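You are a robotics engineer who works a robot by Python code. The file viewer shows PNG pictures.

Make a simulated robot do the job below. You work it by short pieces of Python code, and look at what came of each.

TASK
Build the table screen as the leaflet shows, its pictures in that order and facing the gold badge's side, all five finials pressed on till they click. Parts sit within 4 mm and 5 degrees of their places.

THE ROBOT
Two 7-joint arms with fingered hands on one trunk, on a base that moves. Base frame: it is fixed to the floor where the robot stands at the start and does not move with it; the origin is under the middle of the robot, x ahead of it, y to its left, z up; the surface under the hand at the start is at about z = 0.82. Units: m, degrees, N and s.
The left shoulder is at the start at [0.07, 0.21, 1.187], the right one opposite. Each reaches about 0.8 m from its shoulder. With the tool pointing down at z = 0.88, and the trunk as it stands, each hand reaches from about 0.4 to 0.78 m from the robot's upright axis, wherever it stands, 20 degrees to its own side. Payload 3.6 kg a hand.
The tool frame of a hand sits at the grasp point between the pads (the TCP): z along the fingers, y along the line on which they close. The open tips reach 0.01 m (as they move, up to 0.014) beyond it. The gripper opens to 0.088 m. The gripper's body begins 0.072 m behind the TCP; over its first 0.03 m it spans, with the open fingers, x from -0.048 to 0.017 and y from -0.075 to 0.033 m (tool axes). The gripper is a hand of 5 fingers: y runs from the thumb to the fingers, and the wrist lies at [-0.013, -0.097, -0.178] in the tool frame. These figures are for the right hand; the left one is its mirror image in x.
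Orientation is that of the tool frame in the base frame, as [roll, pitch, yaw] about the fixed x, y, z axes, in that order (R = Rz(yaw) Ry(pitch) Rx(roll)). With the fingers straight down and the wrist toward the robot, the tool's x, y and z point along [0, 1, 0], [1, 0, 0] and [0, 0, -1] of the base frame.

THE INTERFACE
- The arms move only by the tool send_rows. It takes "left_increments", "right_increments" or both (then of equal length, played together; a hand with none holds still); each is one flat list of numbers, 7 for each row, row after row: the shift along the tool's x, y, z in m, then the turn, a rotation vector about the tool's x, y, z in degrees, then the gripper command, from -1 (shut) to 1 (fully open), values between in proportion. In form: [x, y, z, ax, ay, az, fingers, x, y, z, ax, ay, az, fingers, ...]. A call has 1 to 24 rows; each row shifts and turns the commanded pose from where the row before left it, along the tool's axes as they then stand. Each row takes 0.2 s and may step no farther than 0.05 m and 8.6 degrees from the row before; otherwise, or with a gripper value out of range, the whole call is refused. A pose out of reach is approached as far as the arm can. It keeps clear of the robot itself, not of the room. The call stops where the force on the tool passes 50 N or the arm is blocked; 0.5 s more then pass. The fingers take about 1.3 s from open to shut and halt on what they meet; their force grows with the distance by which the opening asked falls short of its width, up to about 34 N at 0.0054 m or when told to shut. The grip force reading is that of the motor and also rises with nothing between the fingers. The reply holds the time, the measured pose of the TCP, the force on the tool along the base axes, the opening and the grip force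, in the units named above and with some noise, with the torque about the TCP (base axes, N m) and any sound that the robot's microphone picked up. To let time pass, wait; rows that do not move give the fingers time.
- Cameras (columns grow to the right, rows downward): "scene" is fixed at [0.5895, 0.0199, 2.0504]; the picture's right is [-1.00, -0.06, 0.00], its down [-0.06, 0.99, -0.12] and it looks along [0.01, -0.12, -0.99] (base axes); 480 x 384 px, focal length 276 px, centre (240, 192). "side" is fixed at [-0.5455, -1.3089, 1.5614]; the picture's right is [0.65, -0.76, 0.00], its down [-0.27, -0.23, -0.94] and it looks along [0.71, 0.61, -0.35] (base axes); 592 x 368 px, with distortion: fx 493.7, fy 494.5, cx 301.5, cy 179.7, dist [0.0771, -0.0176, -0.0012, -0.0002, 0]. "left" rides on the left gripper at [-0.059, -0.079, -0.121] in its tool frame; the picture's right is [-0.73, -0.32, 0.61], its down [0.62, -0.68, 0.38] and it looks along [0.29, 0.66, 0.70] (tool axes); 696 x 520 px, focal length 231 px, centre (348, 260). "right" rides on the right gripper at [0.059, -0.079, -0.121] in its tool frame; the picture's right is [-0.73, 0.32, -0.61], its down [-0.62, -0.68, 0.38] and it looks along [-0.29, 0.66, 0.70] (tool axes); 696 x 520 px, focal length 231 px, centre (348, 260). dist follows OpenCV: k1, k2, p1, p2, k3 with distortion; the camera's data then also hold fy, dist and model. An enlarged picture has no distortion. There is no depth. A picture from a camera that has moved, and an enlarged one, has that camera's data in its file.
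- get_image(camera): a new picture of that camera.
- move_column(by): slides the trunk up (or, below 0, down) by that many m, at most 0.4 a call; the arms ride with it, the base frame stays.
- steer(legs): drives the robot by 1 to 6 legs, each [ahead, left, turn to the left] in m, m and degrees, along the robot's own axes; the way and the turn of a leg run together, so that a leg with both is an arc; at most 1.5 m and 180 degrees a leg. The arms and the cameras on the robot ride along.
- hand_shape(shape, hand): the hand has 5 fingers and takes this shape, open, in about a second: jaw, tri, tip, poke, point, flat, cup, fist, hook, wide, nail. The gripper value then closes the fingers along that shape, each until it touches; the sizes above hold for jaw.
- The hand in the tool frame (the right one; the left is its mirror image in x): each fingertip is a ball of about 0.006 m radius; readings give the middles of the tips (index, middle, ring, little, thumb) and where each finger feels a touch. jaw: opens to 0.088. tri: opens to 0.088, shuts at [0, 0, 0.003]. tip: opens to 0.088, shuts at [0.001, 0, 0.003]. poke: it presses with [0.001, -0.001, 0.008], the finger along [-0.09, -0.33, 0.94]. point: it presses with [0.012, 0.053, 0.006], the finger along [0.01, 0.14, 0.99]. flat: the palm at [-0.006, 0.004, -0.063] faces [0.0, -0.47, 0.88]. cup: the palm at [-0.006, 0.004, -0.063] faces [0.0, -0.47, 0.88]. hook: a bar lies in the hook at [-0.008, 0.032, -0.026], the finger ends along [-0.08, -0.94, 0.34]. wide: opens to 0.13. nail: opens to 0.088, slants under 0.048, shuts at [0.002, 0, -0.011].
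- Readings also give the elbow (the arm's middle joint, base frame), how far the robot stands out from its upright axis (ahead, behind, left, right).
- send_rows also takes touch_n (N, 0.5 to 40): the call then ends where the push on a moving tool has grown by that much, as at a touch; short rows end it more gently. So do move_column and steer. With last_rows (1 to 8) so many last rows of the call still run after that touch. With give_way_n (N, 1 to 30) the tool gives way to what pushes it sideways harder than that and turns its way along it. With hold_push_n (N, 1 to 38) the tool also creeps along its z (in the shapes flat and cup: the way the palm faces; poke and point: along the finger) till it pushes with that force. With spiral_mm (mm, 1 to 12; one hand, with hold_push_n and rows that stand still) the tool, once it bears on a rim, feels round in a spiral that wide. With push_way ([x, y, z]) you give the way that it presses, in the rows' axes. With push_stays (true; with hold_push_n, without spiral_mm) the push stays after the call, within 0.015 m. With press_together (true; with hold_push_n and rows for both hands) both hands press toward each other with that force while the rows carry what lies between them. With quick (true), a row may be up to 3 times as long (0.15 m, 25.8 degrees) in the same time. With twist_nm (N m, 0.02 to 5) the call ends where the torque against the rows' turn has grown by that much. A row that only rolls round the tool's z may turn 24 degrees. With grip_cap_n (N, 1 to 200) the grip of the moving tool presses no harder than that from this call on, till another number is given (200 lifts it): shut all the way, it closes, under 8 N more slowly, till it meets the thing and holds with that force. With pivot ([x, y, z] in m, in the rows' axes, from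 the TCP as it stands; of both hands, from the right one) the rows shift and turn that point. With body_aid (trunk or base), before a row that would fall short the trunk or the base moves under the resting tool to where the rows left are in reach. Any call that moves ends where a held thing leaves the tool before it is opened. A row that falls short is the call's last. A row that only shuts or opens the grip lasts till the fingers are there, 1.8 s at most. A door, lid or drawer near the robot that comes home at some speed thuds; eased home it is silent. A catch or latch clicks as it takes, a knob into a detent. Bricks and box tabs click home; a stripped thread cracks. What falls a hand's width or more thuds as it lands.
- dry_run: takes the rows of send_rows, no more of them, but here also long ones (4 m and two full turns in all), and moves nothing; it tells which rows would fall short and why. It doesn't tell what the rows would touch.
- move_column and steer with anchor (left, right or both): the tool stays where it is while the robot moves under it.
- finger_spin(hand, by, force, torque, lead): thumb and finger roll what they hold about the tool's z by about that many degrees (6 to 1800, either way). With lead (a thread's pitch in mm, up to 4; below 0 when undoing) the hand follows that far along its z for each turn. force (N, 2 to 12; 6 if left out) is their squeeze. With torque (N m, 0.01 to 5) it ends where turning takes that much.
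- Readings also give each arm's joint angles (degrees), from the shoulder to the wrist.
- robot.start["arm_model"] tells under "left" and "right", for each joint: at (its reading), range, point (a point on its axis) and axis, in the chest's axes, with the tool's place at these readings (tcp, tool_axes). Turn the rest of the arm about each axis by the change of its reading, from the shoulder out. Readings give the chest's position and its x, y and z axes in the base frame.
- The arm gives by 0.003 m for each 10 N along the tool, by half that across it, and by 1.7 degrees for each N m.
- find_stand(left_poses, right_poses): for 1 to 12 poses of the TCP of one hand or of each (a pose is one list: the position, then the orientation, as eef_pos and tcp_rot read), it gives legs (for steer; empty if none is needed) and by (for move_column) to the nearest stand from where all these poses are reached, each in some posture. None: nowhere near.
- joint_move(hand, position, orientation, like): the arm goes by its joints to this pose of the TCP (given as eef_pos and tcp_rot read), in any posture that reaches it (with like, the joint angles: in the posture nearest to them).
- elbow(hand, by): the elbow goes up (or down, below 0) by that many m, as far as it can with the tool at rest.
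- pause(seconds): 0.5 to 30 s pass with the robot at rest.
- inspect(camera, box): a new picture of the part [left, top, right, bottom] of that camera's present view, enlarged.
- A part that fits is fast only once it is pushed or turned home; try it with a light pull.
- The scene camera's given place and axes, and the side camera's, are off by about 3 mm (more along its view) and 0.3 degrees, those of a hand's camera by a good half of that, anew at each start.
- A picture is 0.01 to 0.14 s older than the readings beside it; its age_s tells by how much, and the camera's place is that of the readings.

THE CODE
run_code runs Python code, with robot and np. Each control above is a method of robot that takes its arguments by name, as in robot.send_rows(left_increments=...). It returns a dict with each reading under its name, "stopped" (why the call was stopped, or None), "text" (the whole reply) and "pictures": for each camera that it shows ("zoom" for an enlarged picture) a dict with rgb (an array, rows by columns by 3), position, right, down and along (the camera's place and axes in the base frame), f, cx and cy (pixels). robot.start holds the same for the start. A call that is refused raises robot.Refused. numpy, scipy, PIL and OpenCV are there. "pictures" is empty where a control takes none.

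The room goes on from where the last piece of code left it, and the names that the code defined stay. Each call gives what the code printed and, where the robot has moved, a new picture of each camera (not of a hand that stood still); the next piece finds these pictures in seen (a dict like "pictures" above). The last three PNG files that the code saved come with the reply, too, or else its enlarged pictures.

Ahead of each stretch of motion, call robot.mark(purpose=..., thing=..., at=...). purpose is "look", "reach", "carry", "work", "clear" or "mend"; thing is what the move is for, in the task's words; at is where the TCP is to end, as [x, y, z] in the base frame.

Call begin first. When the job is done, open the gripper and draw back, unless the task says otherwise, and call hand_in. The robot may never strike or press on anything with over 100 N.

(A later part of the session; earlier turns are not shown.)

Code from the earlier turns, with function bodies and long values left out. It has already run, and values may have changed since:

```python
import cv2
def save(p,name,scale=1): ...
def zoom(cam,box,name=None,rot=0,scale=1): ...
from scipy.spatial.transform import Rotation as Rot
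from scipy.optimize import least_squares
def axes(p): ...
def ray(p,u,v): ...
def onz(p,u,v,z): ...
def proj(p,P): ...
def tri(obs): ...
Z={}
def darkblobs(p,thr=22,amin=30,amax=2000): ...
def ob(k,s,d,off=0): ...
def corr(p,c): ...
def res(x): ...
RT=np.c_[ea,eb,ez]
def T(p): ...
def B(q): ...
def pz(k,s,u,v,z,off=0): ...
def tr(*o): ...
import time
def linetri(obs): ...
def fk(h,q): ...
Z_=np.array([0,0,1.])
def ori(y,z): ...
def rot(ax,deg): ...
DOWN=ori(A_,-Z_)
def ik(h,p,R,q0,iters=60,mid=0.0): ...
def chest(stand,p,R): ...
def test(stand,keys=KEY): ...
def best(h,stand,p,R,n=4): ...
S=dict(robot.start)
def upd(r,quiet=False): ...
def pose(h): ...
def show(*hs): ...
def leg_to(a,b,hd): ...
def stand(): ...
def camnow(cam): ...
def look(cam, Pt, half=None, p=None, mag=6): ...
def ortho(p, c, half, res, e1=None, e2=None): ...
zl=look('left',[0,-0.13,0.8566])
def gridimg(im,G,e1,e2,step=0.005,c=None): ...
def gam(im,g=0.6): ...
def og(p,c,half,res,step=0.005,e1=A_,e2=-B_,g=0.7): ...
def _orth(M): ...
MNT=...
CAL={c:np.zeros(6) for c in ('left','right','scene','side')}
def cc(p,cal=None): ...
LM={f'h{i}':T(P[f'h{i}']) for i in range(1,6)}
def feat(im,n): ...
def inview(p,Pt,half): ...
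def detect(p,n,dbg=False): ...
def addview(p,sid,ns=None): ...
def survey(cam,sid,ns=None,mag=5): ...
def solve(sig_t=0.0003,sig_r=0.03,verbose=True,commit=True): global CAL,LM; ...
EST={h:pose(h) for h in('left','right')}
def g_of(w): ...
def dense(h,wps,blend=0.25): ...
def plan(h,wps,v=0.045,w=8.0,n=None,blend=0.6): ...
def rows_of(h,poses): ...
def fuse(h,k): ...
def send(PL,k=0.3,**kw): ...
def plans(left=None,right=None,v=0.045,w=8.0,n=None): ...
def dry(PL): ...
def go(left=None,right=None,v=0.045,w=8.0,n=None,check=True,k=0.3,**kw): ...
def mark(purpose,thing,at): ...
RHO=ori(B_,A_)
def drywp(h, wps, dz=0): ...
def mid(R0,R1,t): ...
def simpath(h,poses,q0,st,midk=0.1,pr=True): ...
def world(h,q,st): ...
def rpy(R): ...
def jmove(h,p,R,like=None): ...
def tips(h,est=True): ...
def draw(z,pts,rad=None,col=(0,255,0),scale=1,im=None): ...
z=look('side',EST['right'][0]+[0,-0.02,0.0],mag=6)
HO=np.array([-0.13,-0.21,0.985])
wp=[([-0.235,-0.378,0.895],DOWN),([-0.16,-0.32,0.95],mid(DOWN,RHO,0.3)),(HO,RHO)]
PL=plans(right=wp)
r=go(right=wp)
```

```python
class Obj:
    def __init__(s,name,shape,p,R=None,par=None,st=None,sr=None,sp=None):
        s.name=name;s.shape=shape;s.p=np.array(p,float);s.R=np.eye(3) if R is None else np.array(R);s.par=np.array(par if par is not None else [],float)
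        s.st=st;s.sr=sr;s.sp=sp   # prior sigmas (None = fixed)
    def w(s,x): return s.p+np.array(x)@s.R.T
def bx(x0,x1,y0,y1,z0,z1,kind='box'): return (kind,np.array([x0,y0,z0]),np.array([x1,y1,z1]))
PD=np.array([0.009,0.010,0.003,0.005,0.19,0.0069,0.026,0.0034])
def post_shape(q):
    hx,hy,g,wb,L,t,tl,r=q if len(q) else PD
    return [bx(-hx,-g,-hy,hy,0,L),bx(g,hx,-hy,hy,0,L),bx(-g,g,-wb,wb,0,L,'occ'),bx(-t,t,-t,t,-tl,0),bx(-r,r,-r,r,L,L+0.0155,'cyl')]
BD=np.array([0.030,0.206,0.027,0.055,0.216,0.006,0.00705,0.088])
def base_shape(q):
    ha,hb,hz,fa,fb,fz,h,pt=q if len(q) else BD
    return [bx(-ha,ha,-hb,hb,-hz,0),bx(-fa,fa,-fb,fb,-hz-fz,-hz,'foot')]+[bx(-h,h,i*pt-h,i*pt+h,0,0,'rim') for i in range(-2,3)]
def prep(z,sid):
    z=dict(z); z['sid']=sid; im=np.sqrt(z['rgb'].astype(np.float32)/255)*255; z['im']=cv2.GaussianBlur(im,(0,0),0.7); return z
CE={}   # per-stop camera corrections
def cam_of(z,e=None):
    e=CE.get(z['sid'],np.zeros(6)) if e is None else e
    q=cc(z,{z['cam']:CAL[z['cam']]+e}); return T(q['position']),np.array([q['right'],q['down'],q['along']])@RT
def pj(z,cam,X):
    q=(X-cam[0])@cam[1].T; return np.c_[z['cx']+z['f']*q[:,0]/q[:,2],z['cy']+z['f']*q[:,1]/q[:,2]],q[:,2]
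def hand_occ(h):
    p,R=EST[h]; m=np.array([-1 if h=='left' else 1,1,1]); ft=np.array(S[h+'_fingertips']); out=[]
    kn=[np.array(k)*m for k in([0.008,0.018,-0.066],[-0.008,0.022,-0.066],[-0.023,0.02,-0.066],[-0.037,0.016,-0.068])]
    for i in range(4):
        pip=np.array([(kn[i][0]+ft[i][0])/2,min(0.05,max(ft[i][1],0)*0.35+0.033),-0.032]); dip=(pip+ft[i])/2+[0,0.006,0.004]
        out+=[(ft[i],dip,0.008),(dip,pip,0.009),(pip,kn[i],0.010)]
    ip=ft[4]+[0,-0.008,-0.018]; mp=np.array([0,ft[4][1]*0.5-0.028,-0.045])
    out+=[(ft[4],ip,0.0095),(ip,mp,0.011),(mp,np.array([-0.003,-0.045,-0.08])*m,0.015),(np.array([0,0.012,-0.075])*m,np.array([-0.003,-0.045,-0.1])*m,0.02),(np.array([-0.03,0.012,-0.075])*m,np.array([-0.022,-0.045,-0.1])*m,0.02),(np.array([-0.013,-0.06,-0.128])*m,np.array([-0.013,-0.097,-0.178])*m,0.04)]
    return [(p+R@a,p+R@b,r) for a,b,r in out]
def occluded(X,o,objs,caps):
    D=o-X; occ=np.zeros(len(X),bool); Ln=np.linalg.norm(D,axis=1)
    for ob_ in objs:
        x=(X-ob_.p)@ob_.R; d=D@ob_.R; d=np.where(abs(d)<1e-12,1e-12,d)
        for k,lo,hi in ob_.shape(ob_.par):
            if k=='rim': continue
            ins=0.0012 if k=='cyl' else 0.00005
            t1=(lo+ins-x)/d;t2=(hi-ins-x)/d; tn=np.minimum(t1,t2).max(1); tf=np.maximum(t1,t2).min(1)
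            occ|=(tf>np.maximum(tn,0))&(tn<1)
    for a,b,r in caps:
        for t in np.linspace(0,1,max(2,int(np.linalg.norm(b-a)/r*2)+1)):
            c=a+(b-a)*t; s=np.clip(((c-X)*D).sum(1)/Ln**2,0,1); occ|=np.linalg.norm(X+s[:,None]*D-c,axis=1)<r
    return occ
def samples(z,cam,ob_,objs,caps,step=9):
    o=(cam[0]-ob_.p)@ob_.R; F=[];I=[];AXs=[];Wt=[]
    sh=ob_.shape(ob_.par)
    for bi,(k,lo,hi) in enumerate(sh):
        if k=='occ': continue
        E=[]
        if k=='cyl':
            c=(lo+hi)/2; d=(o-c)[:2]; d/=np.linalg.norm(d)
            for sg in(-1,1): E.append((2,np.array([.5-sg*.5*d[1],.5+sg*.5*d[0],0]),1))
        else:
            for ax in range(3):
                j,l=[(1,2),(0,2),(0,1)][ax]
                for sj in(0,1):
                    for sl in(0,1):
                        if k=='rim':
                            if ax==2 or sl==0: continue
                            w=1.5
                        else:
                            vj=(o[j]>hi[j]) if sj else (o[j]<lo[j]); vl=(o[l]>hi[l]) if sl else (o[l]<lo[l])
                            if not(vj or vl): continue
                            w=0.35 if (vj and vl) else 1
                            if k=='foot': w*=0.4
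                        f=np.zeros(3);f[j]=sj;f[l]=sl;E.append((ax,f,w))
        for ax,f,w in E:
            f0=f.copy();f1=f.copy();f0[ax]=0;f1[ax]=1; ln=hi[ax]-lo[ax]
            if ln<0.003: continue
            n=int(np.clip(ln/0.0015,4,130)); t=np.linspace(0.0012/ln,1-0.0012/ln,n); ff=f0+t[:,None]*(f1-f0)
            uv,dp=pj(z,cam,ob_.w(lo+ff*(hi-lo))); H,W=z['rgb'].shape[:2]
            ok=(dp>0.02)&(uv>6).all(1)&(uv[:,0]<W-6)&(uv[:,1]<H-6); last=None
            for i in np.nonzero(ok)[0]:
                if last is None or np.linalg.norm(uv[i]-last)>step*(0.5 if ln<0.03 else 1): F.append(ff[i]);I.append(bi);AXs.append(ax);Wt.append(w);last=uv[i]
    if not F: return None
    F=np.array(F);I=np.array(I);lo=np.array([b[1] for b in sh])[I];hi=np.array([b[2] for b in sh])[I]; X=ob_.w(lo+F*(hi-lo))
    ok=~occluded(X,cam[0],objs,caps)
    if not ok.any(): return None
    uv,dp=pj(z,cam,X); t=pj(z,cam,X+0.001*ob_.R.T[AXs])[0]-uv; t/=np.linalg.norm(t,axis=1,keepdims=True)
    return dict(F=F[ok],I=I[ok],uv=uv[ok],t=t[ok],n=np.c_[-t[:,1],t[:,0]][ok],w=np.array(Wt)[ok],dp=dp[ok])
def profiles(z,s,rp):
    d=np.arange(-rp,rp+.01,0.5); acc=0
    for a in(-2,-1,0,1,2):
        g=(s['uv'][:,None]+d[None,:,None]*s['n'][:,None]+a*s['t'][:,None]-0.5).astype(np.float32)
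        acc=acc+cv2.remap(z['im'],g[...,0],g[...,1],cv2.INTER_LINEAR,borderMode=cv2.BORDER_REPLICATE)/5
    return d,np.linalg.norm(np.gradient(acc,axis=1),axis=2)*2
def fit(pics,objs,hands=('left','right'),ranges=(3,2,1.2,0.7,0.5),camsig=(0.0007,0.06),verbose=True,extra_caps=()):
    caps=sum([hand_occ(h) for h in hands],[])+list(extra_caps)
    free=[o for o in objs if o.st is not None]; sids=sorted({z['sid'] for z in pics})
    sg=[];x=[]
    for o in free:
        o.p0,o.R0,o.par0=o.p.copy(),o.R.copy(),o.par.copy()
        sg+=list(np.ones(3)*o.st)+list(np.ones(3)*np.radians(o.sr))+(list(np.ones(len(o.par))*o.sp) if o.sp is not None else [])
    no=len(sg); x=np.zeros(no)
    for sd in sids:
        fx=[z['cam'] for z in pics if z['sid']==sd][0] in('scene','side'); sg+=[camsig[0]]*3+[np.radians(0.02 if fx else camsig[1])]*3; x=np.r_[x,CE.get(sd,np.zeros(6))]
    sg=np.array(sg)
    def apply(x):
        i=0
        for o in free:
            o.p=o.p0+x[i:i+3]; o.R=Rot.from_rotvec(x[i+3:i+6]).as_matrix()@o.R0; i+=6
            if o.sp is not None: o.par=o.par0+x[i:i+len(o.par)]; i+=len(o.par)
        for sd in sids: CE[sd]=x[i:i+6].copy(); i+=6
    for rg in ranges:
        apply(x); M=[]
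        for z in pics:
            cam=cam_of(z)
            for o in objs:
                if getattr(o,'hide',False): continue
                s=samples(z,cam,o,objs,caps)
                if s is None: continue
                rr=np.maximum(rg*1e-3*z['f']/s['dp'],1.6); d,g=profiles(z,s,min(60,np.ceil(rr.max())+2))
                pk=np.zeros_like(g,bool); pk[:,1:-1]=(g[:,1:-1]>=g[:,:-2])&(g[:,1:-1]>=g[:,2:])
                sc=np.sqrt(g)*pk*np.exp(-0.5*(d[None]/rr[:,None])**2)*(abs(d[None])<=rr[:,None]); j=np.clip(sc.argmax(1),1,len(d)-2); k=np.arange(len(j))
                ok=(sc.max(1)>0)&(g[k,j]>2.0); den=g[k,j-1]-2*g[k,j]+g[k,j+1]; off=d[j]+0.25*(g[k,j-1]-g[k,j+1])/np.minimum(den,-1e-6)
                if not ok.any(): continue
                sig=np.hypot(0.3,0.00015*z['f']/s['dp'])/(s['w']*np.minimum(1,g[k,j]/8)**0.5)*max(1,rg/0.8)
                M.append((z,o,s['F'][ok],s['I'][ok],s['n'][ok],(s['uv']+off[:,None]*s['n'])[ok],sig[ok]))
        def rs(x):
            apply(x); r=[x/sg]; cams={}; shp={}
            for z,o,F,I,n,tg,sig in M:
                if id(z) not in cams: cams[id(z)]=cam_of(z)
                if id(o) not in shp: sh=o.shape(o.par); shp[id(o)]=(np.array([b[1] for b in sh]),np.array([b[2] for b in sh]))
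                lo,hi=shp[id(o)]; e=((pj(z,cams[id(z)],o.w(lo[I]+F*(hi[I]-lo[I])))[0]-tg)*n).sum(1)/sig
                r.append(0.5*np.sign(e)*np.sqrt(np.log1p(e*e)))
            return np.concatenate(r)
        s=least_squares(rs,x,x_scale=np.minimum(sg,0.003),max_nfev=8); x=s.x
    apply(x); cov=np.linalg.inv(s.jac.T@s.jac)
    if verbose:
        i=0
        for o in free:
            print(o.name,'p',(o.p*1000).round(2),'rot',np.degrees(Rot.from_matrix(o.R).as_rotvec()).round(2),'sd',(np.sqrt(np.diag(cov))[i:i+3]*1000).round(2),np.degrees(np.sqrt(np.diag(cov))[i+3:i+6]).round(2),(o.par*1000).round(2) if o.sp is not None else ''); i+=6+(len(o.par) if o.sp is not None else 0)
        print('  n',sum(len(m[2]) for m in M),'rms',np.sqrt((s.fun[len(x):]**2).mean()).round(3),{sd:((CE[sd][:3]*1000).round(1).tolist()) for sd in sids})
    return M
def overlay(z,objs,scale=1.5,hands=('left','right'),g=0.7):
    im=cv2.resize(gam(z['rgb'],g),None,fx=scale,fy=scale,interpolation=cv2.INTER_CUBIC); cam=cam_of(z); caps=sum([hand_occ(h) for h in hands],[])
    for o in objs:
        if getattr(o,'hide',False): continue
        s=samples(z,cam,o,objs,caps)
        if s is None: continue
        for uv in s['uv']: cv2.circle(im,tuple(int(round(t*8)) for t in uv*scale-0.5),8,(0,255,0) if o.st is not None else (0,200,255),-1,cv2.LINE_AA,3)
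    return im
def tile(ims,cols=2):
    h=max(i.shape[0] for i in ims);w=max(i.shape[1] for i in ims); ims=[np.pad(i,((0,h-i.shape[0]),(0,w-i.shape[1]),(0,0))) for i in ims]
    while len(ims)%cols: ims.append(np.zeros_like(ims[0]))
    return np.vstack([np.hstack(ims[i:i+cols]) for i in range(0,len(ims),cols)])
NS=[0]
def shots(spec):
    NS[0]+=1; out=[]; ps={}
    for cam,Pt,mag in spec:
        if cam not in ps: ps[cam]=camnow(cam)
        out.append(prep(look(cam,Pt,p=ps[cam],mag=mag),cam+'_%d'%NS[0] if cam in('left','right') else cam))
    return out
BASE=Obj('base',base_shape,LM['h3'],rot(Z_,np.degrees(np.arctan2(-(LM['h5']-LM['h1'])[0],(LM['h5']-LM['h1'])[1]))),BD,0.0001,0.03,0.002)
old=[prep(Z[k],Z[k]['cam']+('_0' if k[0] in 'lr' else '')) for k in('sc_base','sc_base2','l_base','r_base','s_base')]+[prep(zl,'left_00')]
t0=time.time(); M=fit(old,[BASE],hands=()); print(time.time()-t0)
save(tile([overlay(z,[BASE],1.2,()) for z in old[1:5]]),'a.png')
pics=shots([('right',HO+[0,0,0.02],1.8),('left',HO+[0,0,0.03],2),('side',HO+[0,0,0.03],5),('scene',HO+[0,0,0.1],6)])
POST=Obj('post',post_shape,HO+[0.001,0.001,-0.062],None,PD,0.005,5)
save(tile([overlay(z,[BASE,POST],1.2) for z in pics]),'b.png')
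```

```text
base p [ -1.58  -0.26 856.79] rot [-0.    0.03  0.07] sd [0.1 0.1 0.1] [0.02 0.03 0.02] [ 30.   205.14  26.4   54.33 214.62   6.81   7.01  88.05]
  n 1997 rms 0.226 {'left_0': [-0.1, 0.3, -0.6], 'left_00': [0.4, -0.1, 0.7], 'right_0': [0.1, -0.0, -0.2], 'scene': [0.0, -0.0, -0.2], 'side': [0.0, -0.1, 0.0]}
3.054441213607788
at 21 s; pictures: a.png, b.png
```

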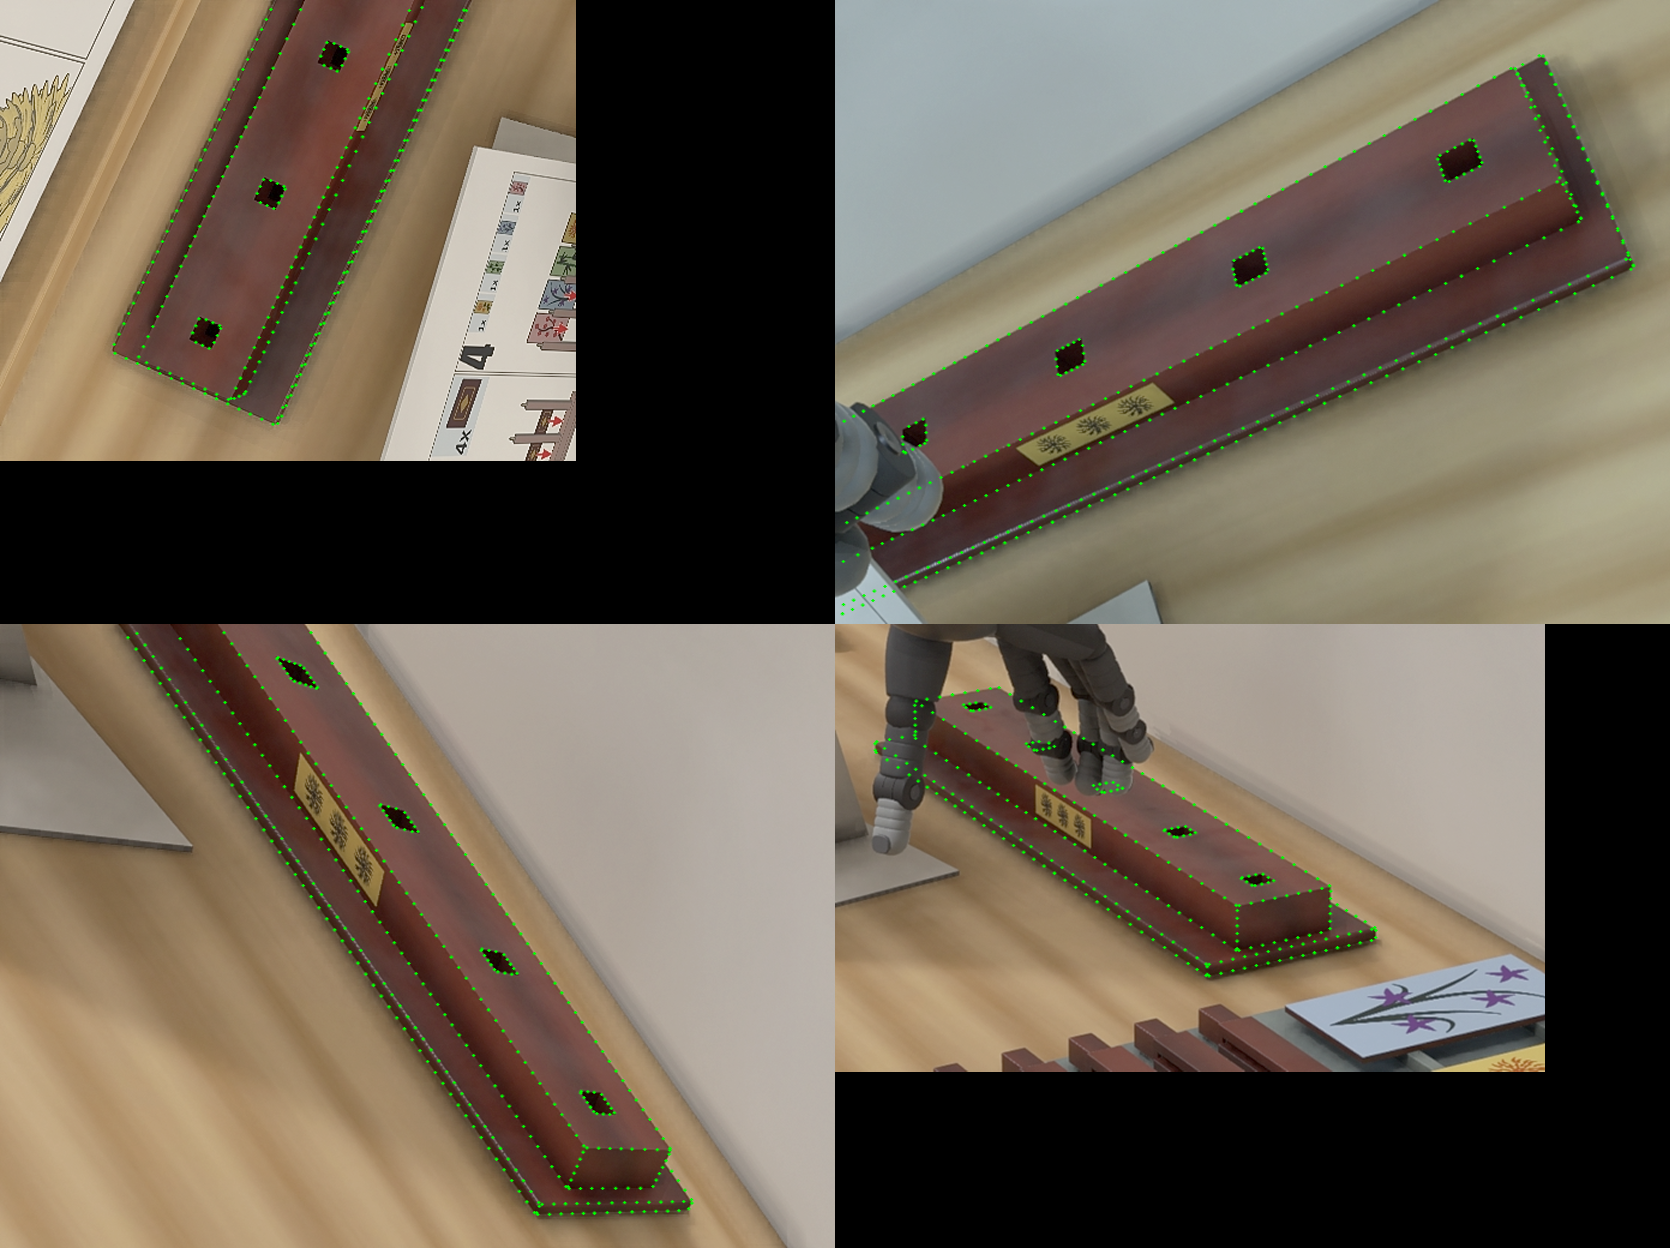

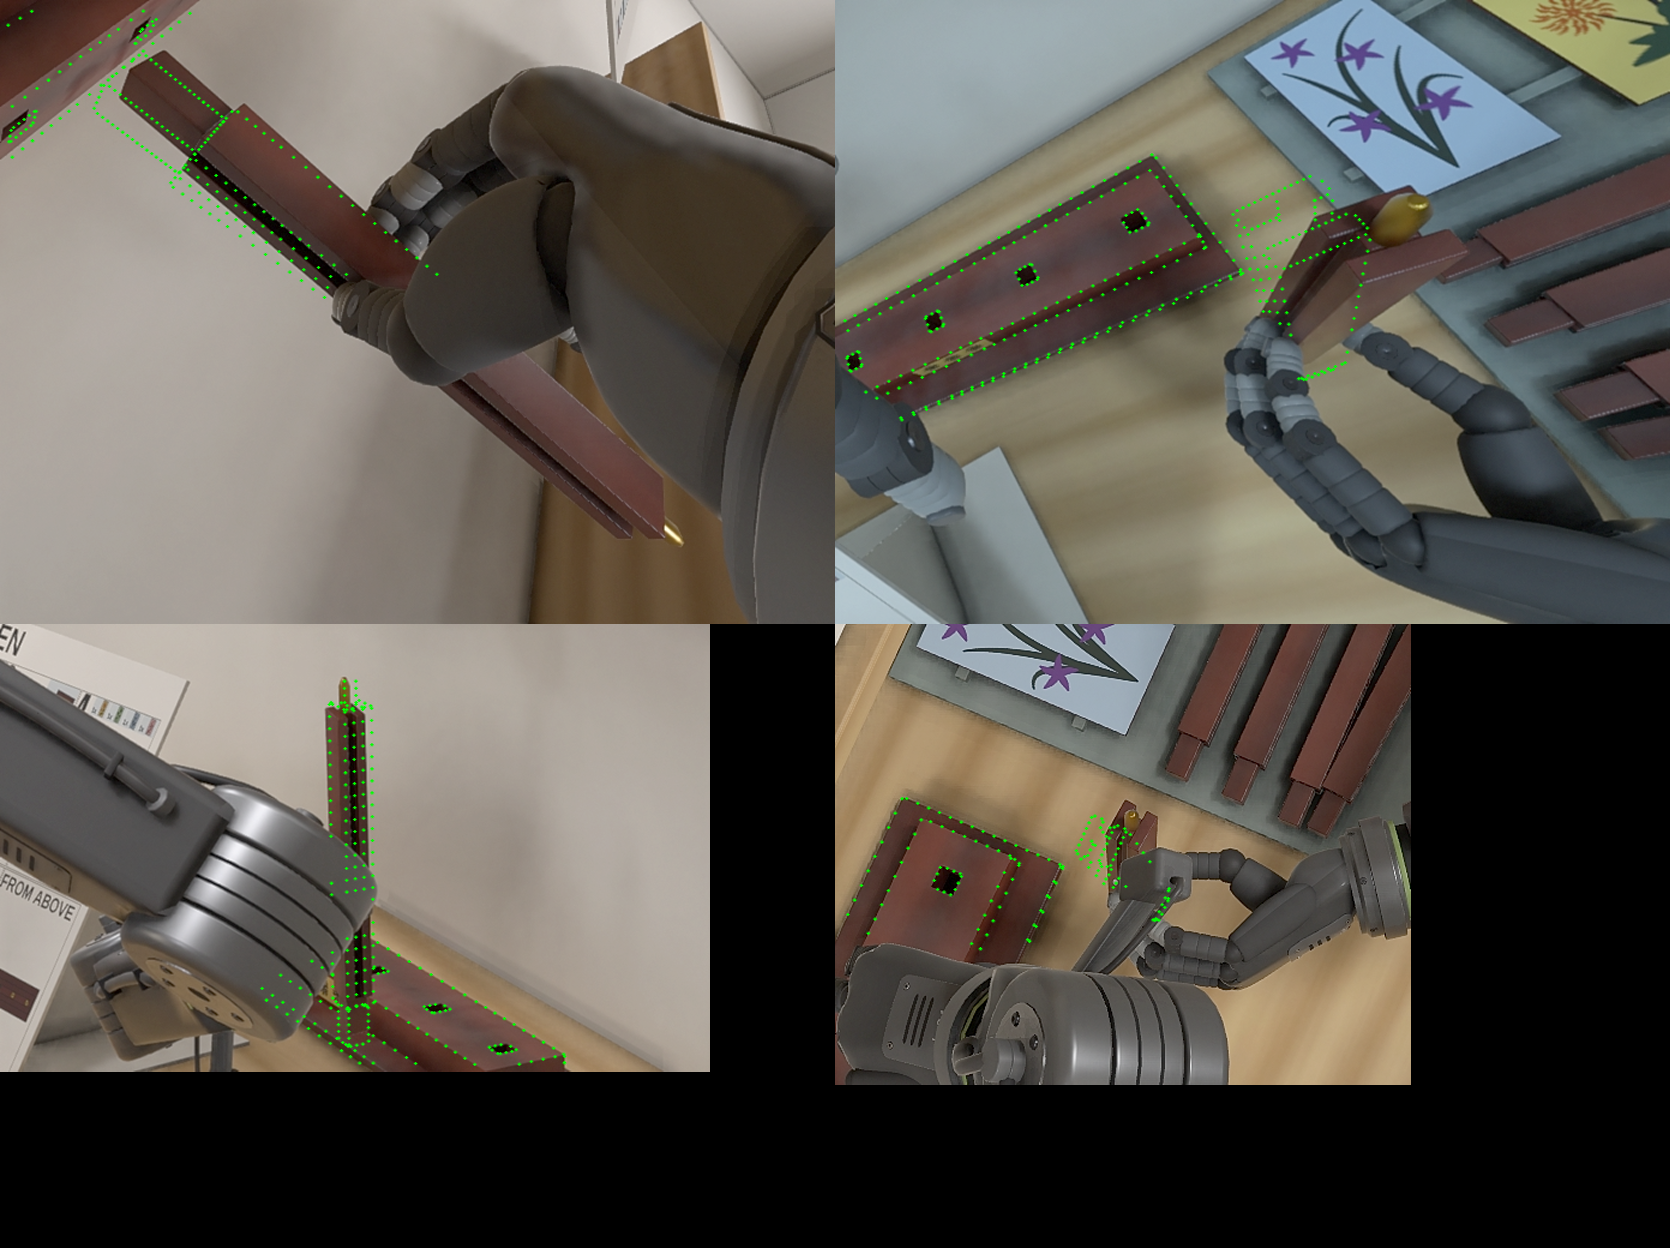

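```python
BD=BASE.par.copy(); BASE.st=None; BASE.sp=None
from scipy.optimize import differential_evolution
def coarse(pics,o,objs,pivot,dt,dr,hands=('left','right'),seed=0,it=40):
    caps=sum([hand_occ(h) for h in hands],[]); D=[]; sh=o.shape(o.par); lo=np.array([b[1] for b in sh]);hi=np.array([b[2] for b in sh])
    for z in pics:
        cam=cam_of(z); s=samples(z,cam,o,objs,caps,step=14)
        if s is None: continue
        sgm=max(1.2,0.0007*z['f']/np.median(s['dp'])); im=z['im']
        gx=cv2.Sobel(im,cv2.CV_32F,1,0)/8; gy=cv2.Sobel(im,cv2.CV_32F,0,1)/8
        a=(gx*gx).sum(2);b=(gx*gy).sum(2);c=(gy*gy).sum(2); nm=(a+c)**0.75+4
        St=np.dstack([cv2.GaussianBlur(t/nm,(0,0),sgm) for t in(a,b,c)])*sgm
        D.append((z,cam,o.w(lo[s['I']]+s['F']*(hi-lo)[s['I']])-pivot,s['n'],s['w'],St))
    def cost(X):
        X=X.T; R=Rot.from_rotvec(np.radians(X[:,3:])).as_matrix(); tot=0
        for z,cam,Pw,n,w,St in D:
            Q=np.einsum('kij,nj->kni',R,Pw)+pivot+X[:,None,:3]; uv=pj(z,cam,Q.reshape(-1,3))[0].reshape(len(X),-1,2).astype(np.float32)-0.5
            v=cv2.remap(St,uv[...,0],uv[...,1],cv2.INTER_LINEAR); g=v[...,0]*n[:,0]**2+2*v[...,1]*n[:,0]*n[:,1]+v[...,2]*n[:,1]**2
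            tot=tot+(g*w).sum(1)
        return -tot
    bd=[(-d,d) for d in np.r_[np.ones(3)*dt,np.ones(3)*dr]]
    r=differential_evolution(cost,bd,vectorized=True,updating='deferred',popsize=50,maxiter=it*3,tol=0.003,seed=seed,polish=False,init='sobol',strategy='randtobest1bin',recombination=0.9)
    R=Rot.from_rotvec(np.radians(r.x[3:])).as_matrix(); o.p=pivot+R@(o.p-pivot)+r.x[:3]; o.R=R@o.R
    return r.x.round(4),round(r.fun,1)
t0=time.time()
print(coarse(pics,POST,[BASE,POST],HO,0.005,[9,9,15])); print(time.time()-t0)
POST.sp=0.0005
M=fit(pics,[BASE,POST]); print(time.time()-t0)
save(tile([overlay(z,[BASE,POST],1.2) for z in pics]),'b.png')
```

```text
(array([ 0.0003,  0.0019, -0.0004,  6.5697, -4.5346, -3.9205]), np.float64(-1200.8))
4.22416877746582
post p [-123.71 -199.09  925.37] rot [ 7.08 -4.45 -4.15] sd [0.17 0.24 0.22] [0.08 0.06 0.31] [  8.71   9.87   2.68   5.   189.39   6.62  25.74   3.43]
  n 907 rms 0.305 {'left_1': [0.6, -0.6, 0.2], 'right_1': [1.9, 0.4, 1.1], 'scene': [-0.0, 0.0, -0.1], 'side': [-0.1, -0.2, 0.0]}
9.031376361846924
at 21 s; pictures: b.png
```

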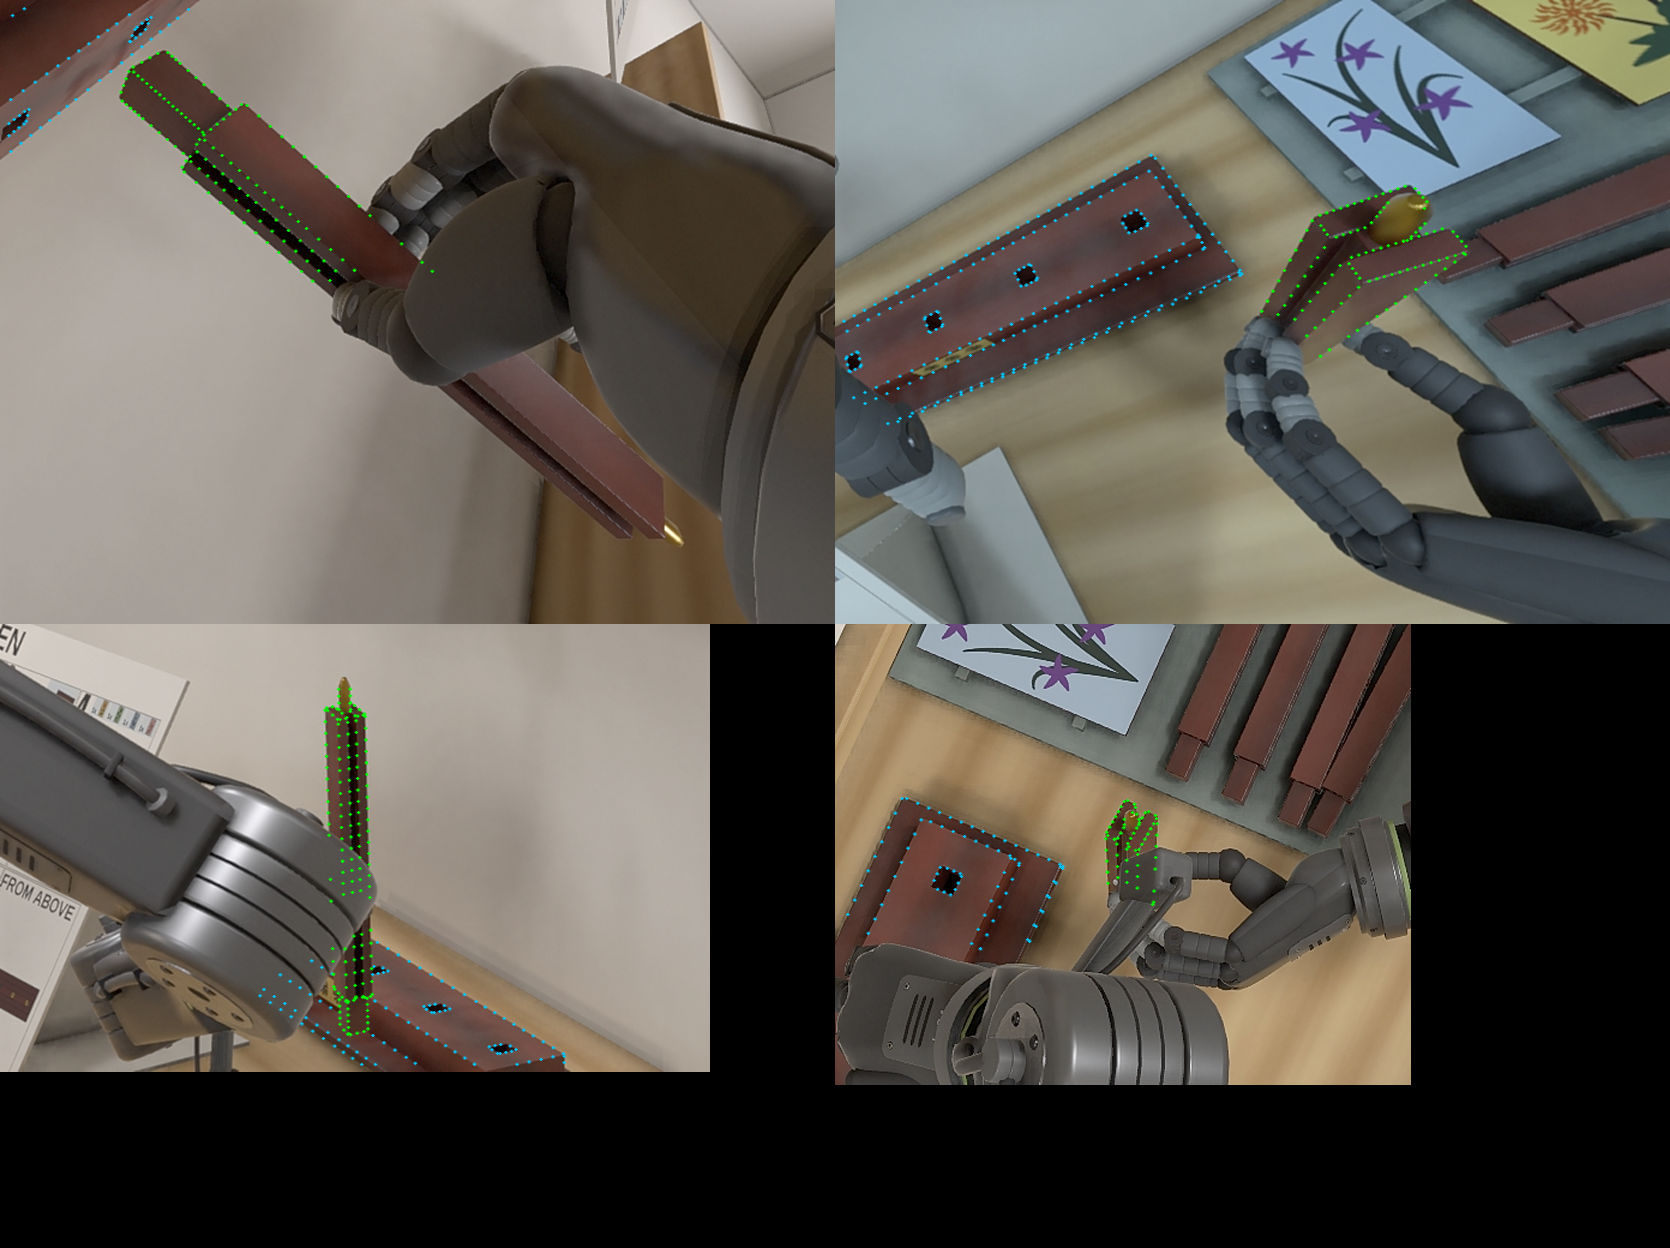

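```python
PD=POST.par.copy(); PD[:2]=[0.0088,0.0099]; POST.par=PD.copy(); POST.sp=None
def tcp_cam(z):
    o,A=cam_of(z); mp,mA=MNT[z['cam']]; R=A.T@mA; return o-R@mp,R
def pdiff(a,b): return ((a[0]-b[0])*1000).round(2),np.degrees(Rot.from_matrix(a[1]@b[1].T).as_rotvec()).round(2)
for z in pics[:2]: print(z['cam'],pdiff(tcp_cam(z),EST[z['cam']]),pdiff(pose(z['cam']),EST[z['cam']]))
def inhand(h,o,ref=None):
    p,R=ref or EST[h]; return (o.p-p)@R,R.T@o.R
def hand_for(G,p,R):
    Rh=R@G[1].T; return np.array(p)-Rh@G[0],Rh
def carried(h,o,G): p,R=EST[h]; o.p=p+R@G[0]; o.R=R@G[1]
GRP=inhand('right',POST)
PH=np.array([-0.13,-0.205,0.925])
pr,Rr=hand_for(GRP,PH,np.eye(3)); pl_=PH+[0,0,0.17]
print(pr,pl_)
mark('reach','post',pl_)
r=go(right=[(pr,Rr)],left=[(pl_+[0,0.035,0.02],DOWN,0.06),(pl_,DOWN,0.045)],v=0.03); show()
carried('right',POST,GRP)
pics=shots([('right',HO+[0,0,0.02],1.8),('right',PH+[0,0,0.17],4),('left',PH+[0,0,0.15],2.5),('left',[0,-0.1,0.857],3),('side',PH+[0,0,0.12],5)])
M=fit(pics,[BASE,POST])
for z in pics[1:3]: print(z['cam'],pdiff(tcp_cam(z),EST[z['cam']]),pdiff(pose(z['cam']),EST[z['cam']]))
print('post in left',inhand('left',POST,tcp_cam(pics[2]))[0]*1000, S['left_fingertips'])
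save(tile([overlay(z,[BASE,POST],1.2) for z in pics[1:]]),'b.png')
```

```text
right (array([1.77, 1.94, 0.69]), array([ 0.03,  0.06, -0.13])) (array([-0.33,  0.05, -0.77]), array([-0.  , -0.  , -0.14]))
left (array([-0.01,  1.71,  0.73]), array([-0.12, -0.16, -0.04])) (array([-0.15,  1.01,  0.9 ]), array([0., 0., 0.]))
[-0.1312 -0.2087  0.9855] [-0.13  -0.205  1.095]
  >> right_touch [[0.0068, 0.0133, 0.0023], [-0.0104, 0.0122, 0.0016], [-0.0241, 0.0106, 0.0], [-0.0357, 0.011, -0.0078], [-0.0003, -0.0075, 0.0009]]
  >> left joints allow a turn about the tool's z of [110.0, -50.0]
  >> right joints allow a turn about the tool's z of [200.0, -100.0]
left p [-0.131  -0.2034  1.0964] y [1.    0.    0.005] z [ 0.005 -0.002 -1.   ] w 0.0449 gf 0.0 F [-0.1 -0.3 -0.2] q [ 107    4 -109   91   68  -66   87] el [-0.34  0.07  1.35]
right p [-0.1311 -0.208   0.9848] y [-0.079  0.989 -0.122] z [ 0.994  0.07  -0.08 ] w 0.0164 gf 34.3 F [-0.3  1.1 -1.1] q [ 56  50 -99 114 -49 -41  21] el [-0.37 -0.57  1.15]
post p [-131.79 -202.76  924.59] rot [0.73 1.12 2.52] sd [0.23 0.26 0.21] [0.1  0.1  0.52] 
  n 778 rms 0.367 {'left_2': [-1.0, -0.5, 0.0], 'right_2': [0.9, 0.6, 0.6], 'side': [0.2, -0.3, -0.3]}
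right (array([1.41, 1.19, 1.22]), array([ 0.1 , -0.05,  0.18])) (array([ 0.07,  0.49, -0.49]), array([-0.07, -0.06,  0.15]))
left (array([-2.51,  0.68,  2.05]), array([ 0.04, -0.42,  0.15])) (array([-0.69,  1.1 ,  0.98]), array([-0.07, -0.21,  0.  ]))
post in left [  1.0684  -0.526  172.8799] [[-0.008, 0.0281, 0.0036], [0.007, 0.029, 0.0027], [0.0207, -0.0052, -0.0461], [0.0311, -0.0074, -0.0523], [-0.0001, -0.029, 0.0021]]
at 24 s; pictures: scene, right, left, side, b.png
```

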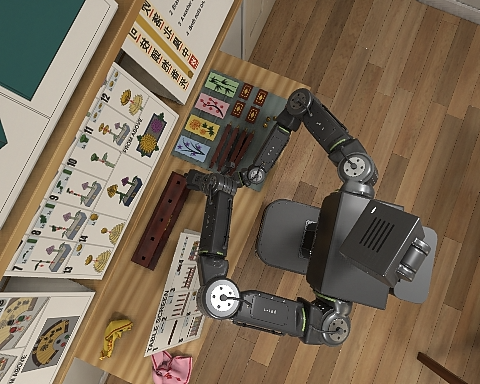

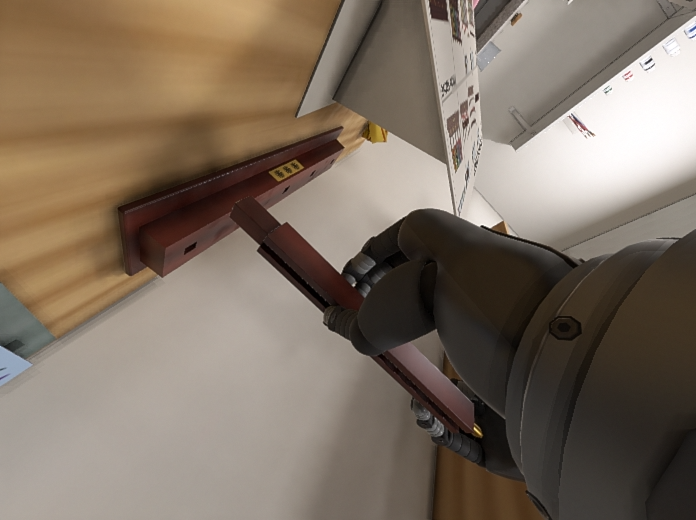

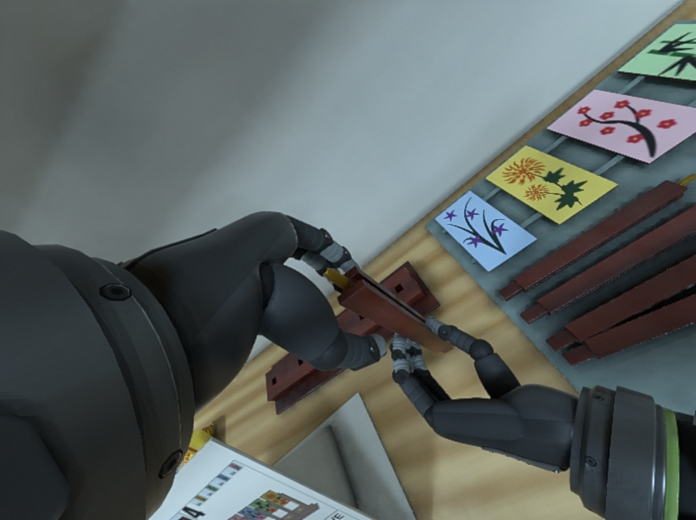

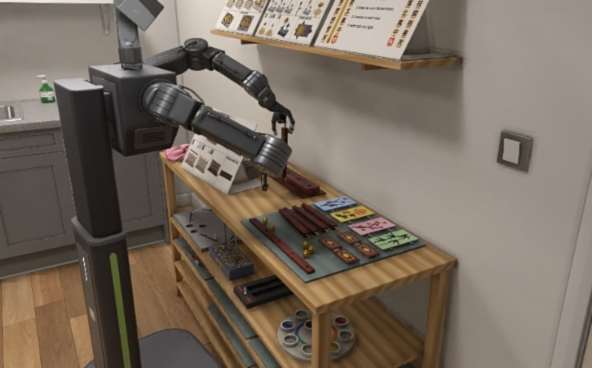

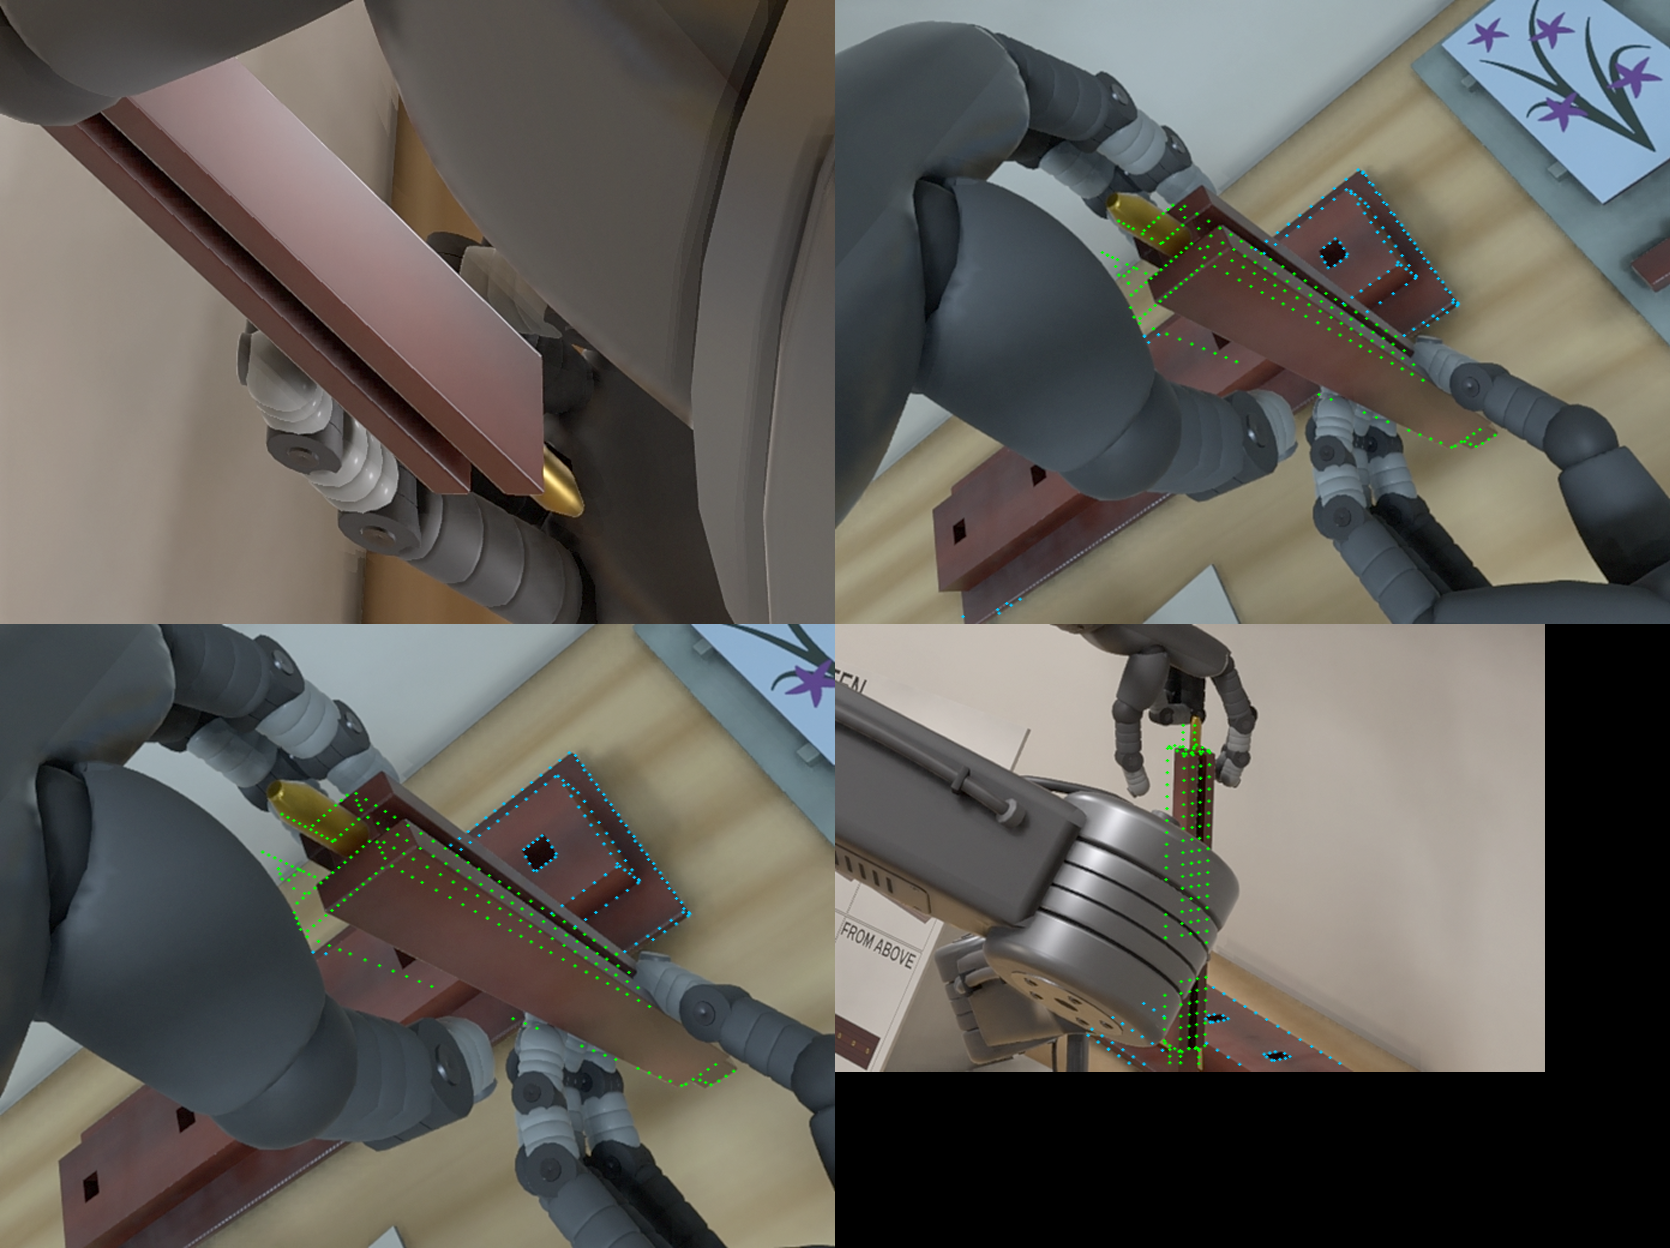

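```python
_ho=hand_occ
def hand_occ(h):
    c=_ho(h); p,R=EST[h]; m=np.array([-1 if h=='left' else 1,1,1])
    return c[:-3]+[(p+R@(np.array(a)*m),p+R@(np.array(b)*m),r) for a,b,r in (([0.002,0.012,-0.075],[-0.003,-0.045,-0.1],0.016),([-0.03,0.012,-0.075],[-0.022,-0.045,-0.1],0.018),([-0.013,-0.06,-0.128],[-0.013,-0.097,-0.178],0.03))]
for z in pics: CE.pop(z['sid'],None)
print(coarse(pics,POST,[BASE,POST],HO,0.003,[5,5,8]))
M=fit(pics,[BASE,POST],ranges=(2,1.2,0.7,0.5))
for z in pics[1:3]: print(z['cam'],pdiff(tcp_cam(z),EST[z['cam']]),pdiff(pose(z['cam']),EST[z['cam']]))
tl=tcp_cam(pics[2]); print('grip point in left',((POST.w([0,0,0.168])-tl[0])@tl[1])*1000)
save(tile([overlay(z,[BASE,POST],1.2) for z in [pics[0]]+pics[1:3]+pics[4:]]),'b.png')
```

```text
(array([-0.0006, -0.0025, -0.0016,  1.6637,  0.1247, -2.8013]), np.float64(-1780.7))
post p [-131.66 -201.51  924.44] rot [ 2.87  1.27 -0.53] sd [0.18 0.18 0.18] [0.06 0.06 0.27] 
  n 1035 rms 0.312 {'left_2': [-1.4, -0.5, 0.2], 'right_2': [1.7, 0.1, 0.4], 'side': [-0.0, -0.0, -0.2]}
right (array([0.57, 1.61, 1.52]), array([ 0.17, -0.03,  0.22])) (array([ 0.07,  0.49, -0.49]), array([-0.07, -0.06,  0.15]))
left (array([-2.36,  0.92,  2.06]), array([-0.02, -0.4 ,  0.16])) (array([-0.69,  1.1 ,  0.98]), array([-0.07, -0.21,  0.  ]))
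grip point in left [-6.3303  4.6292  5.3403]
at 24 s; pictures: b.png
```

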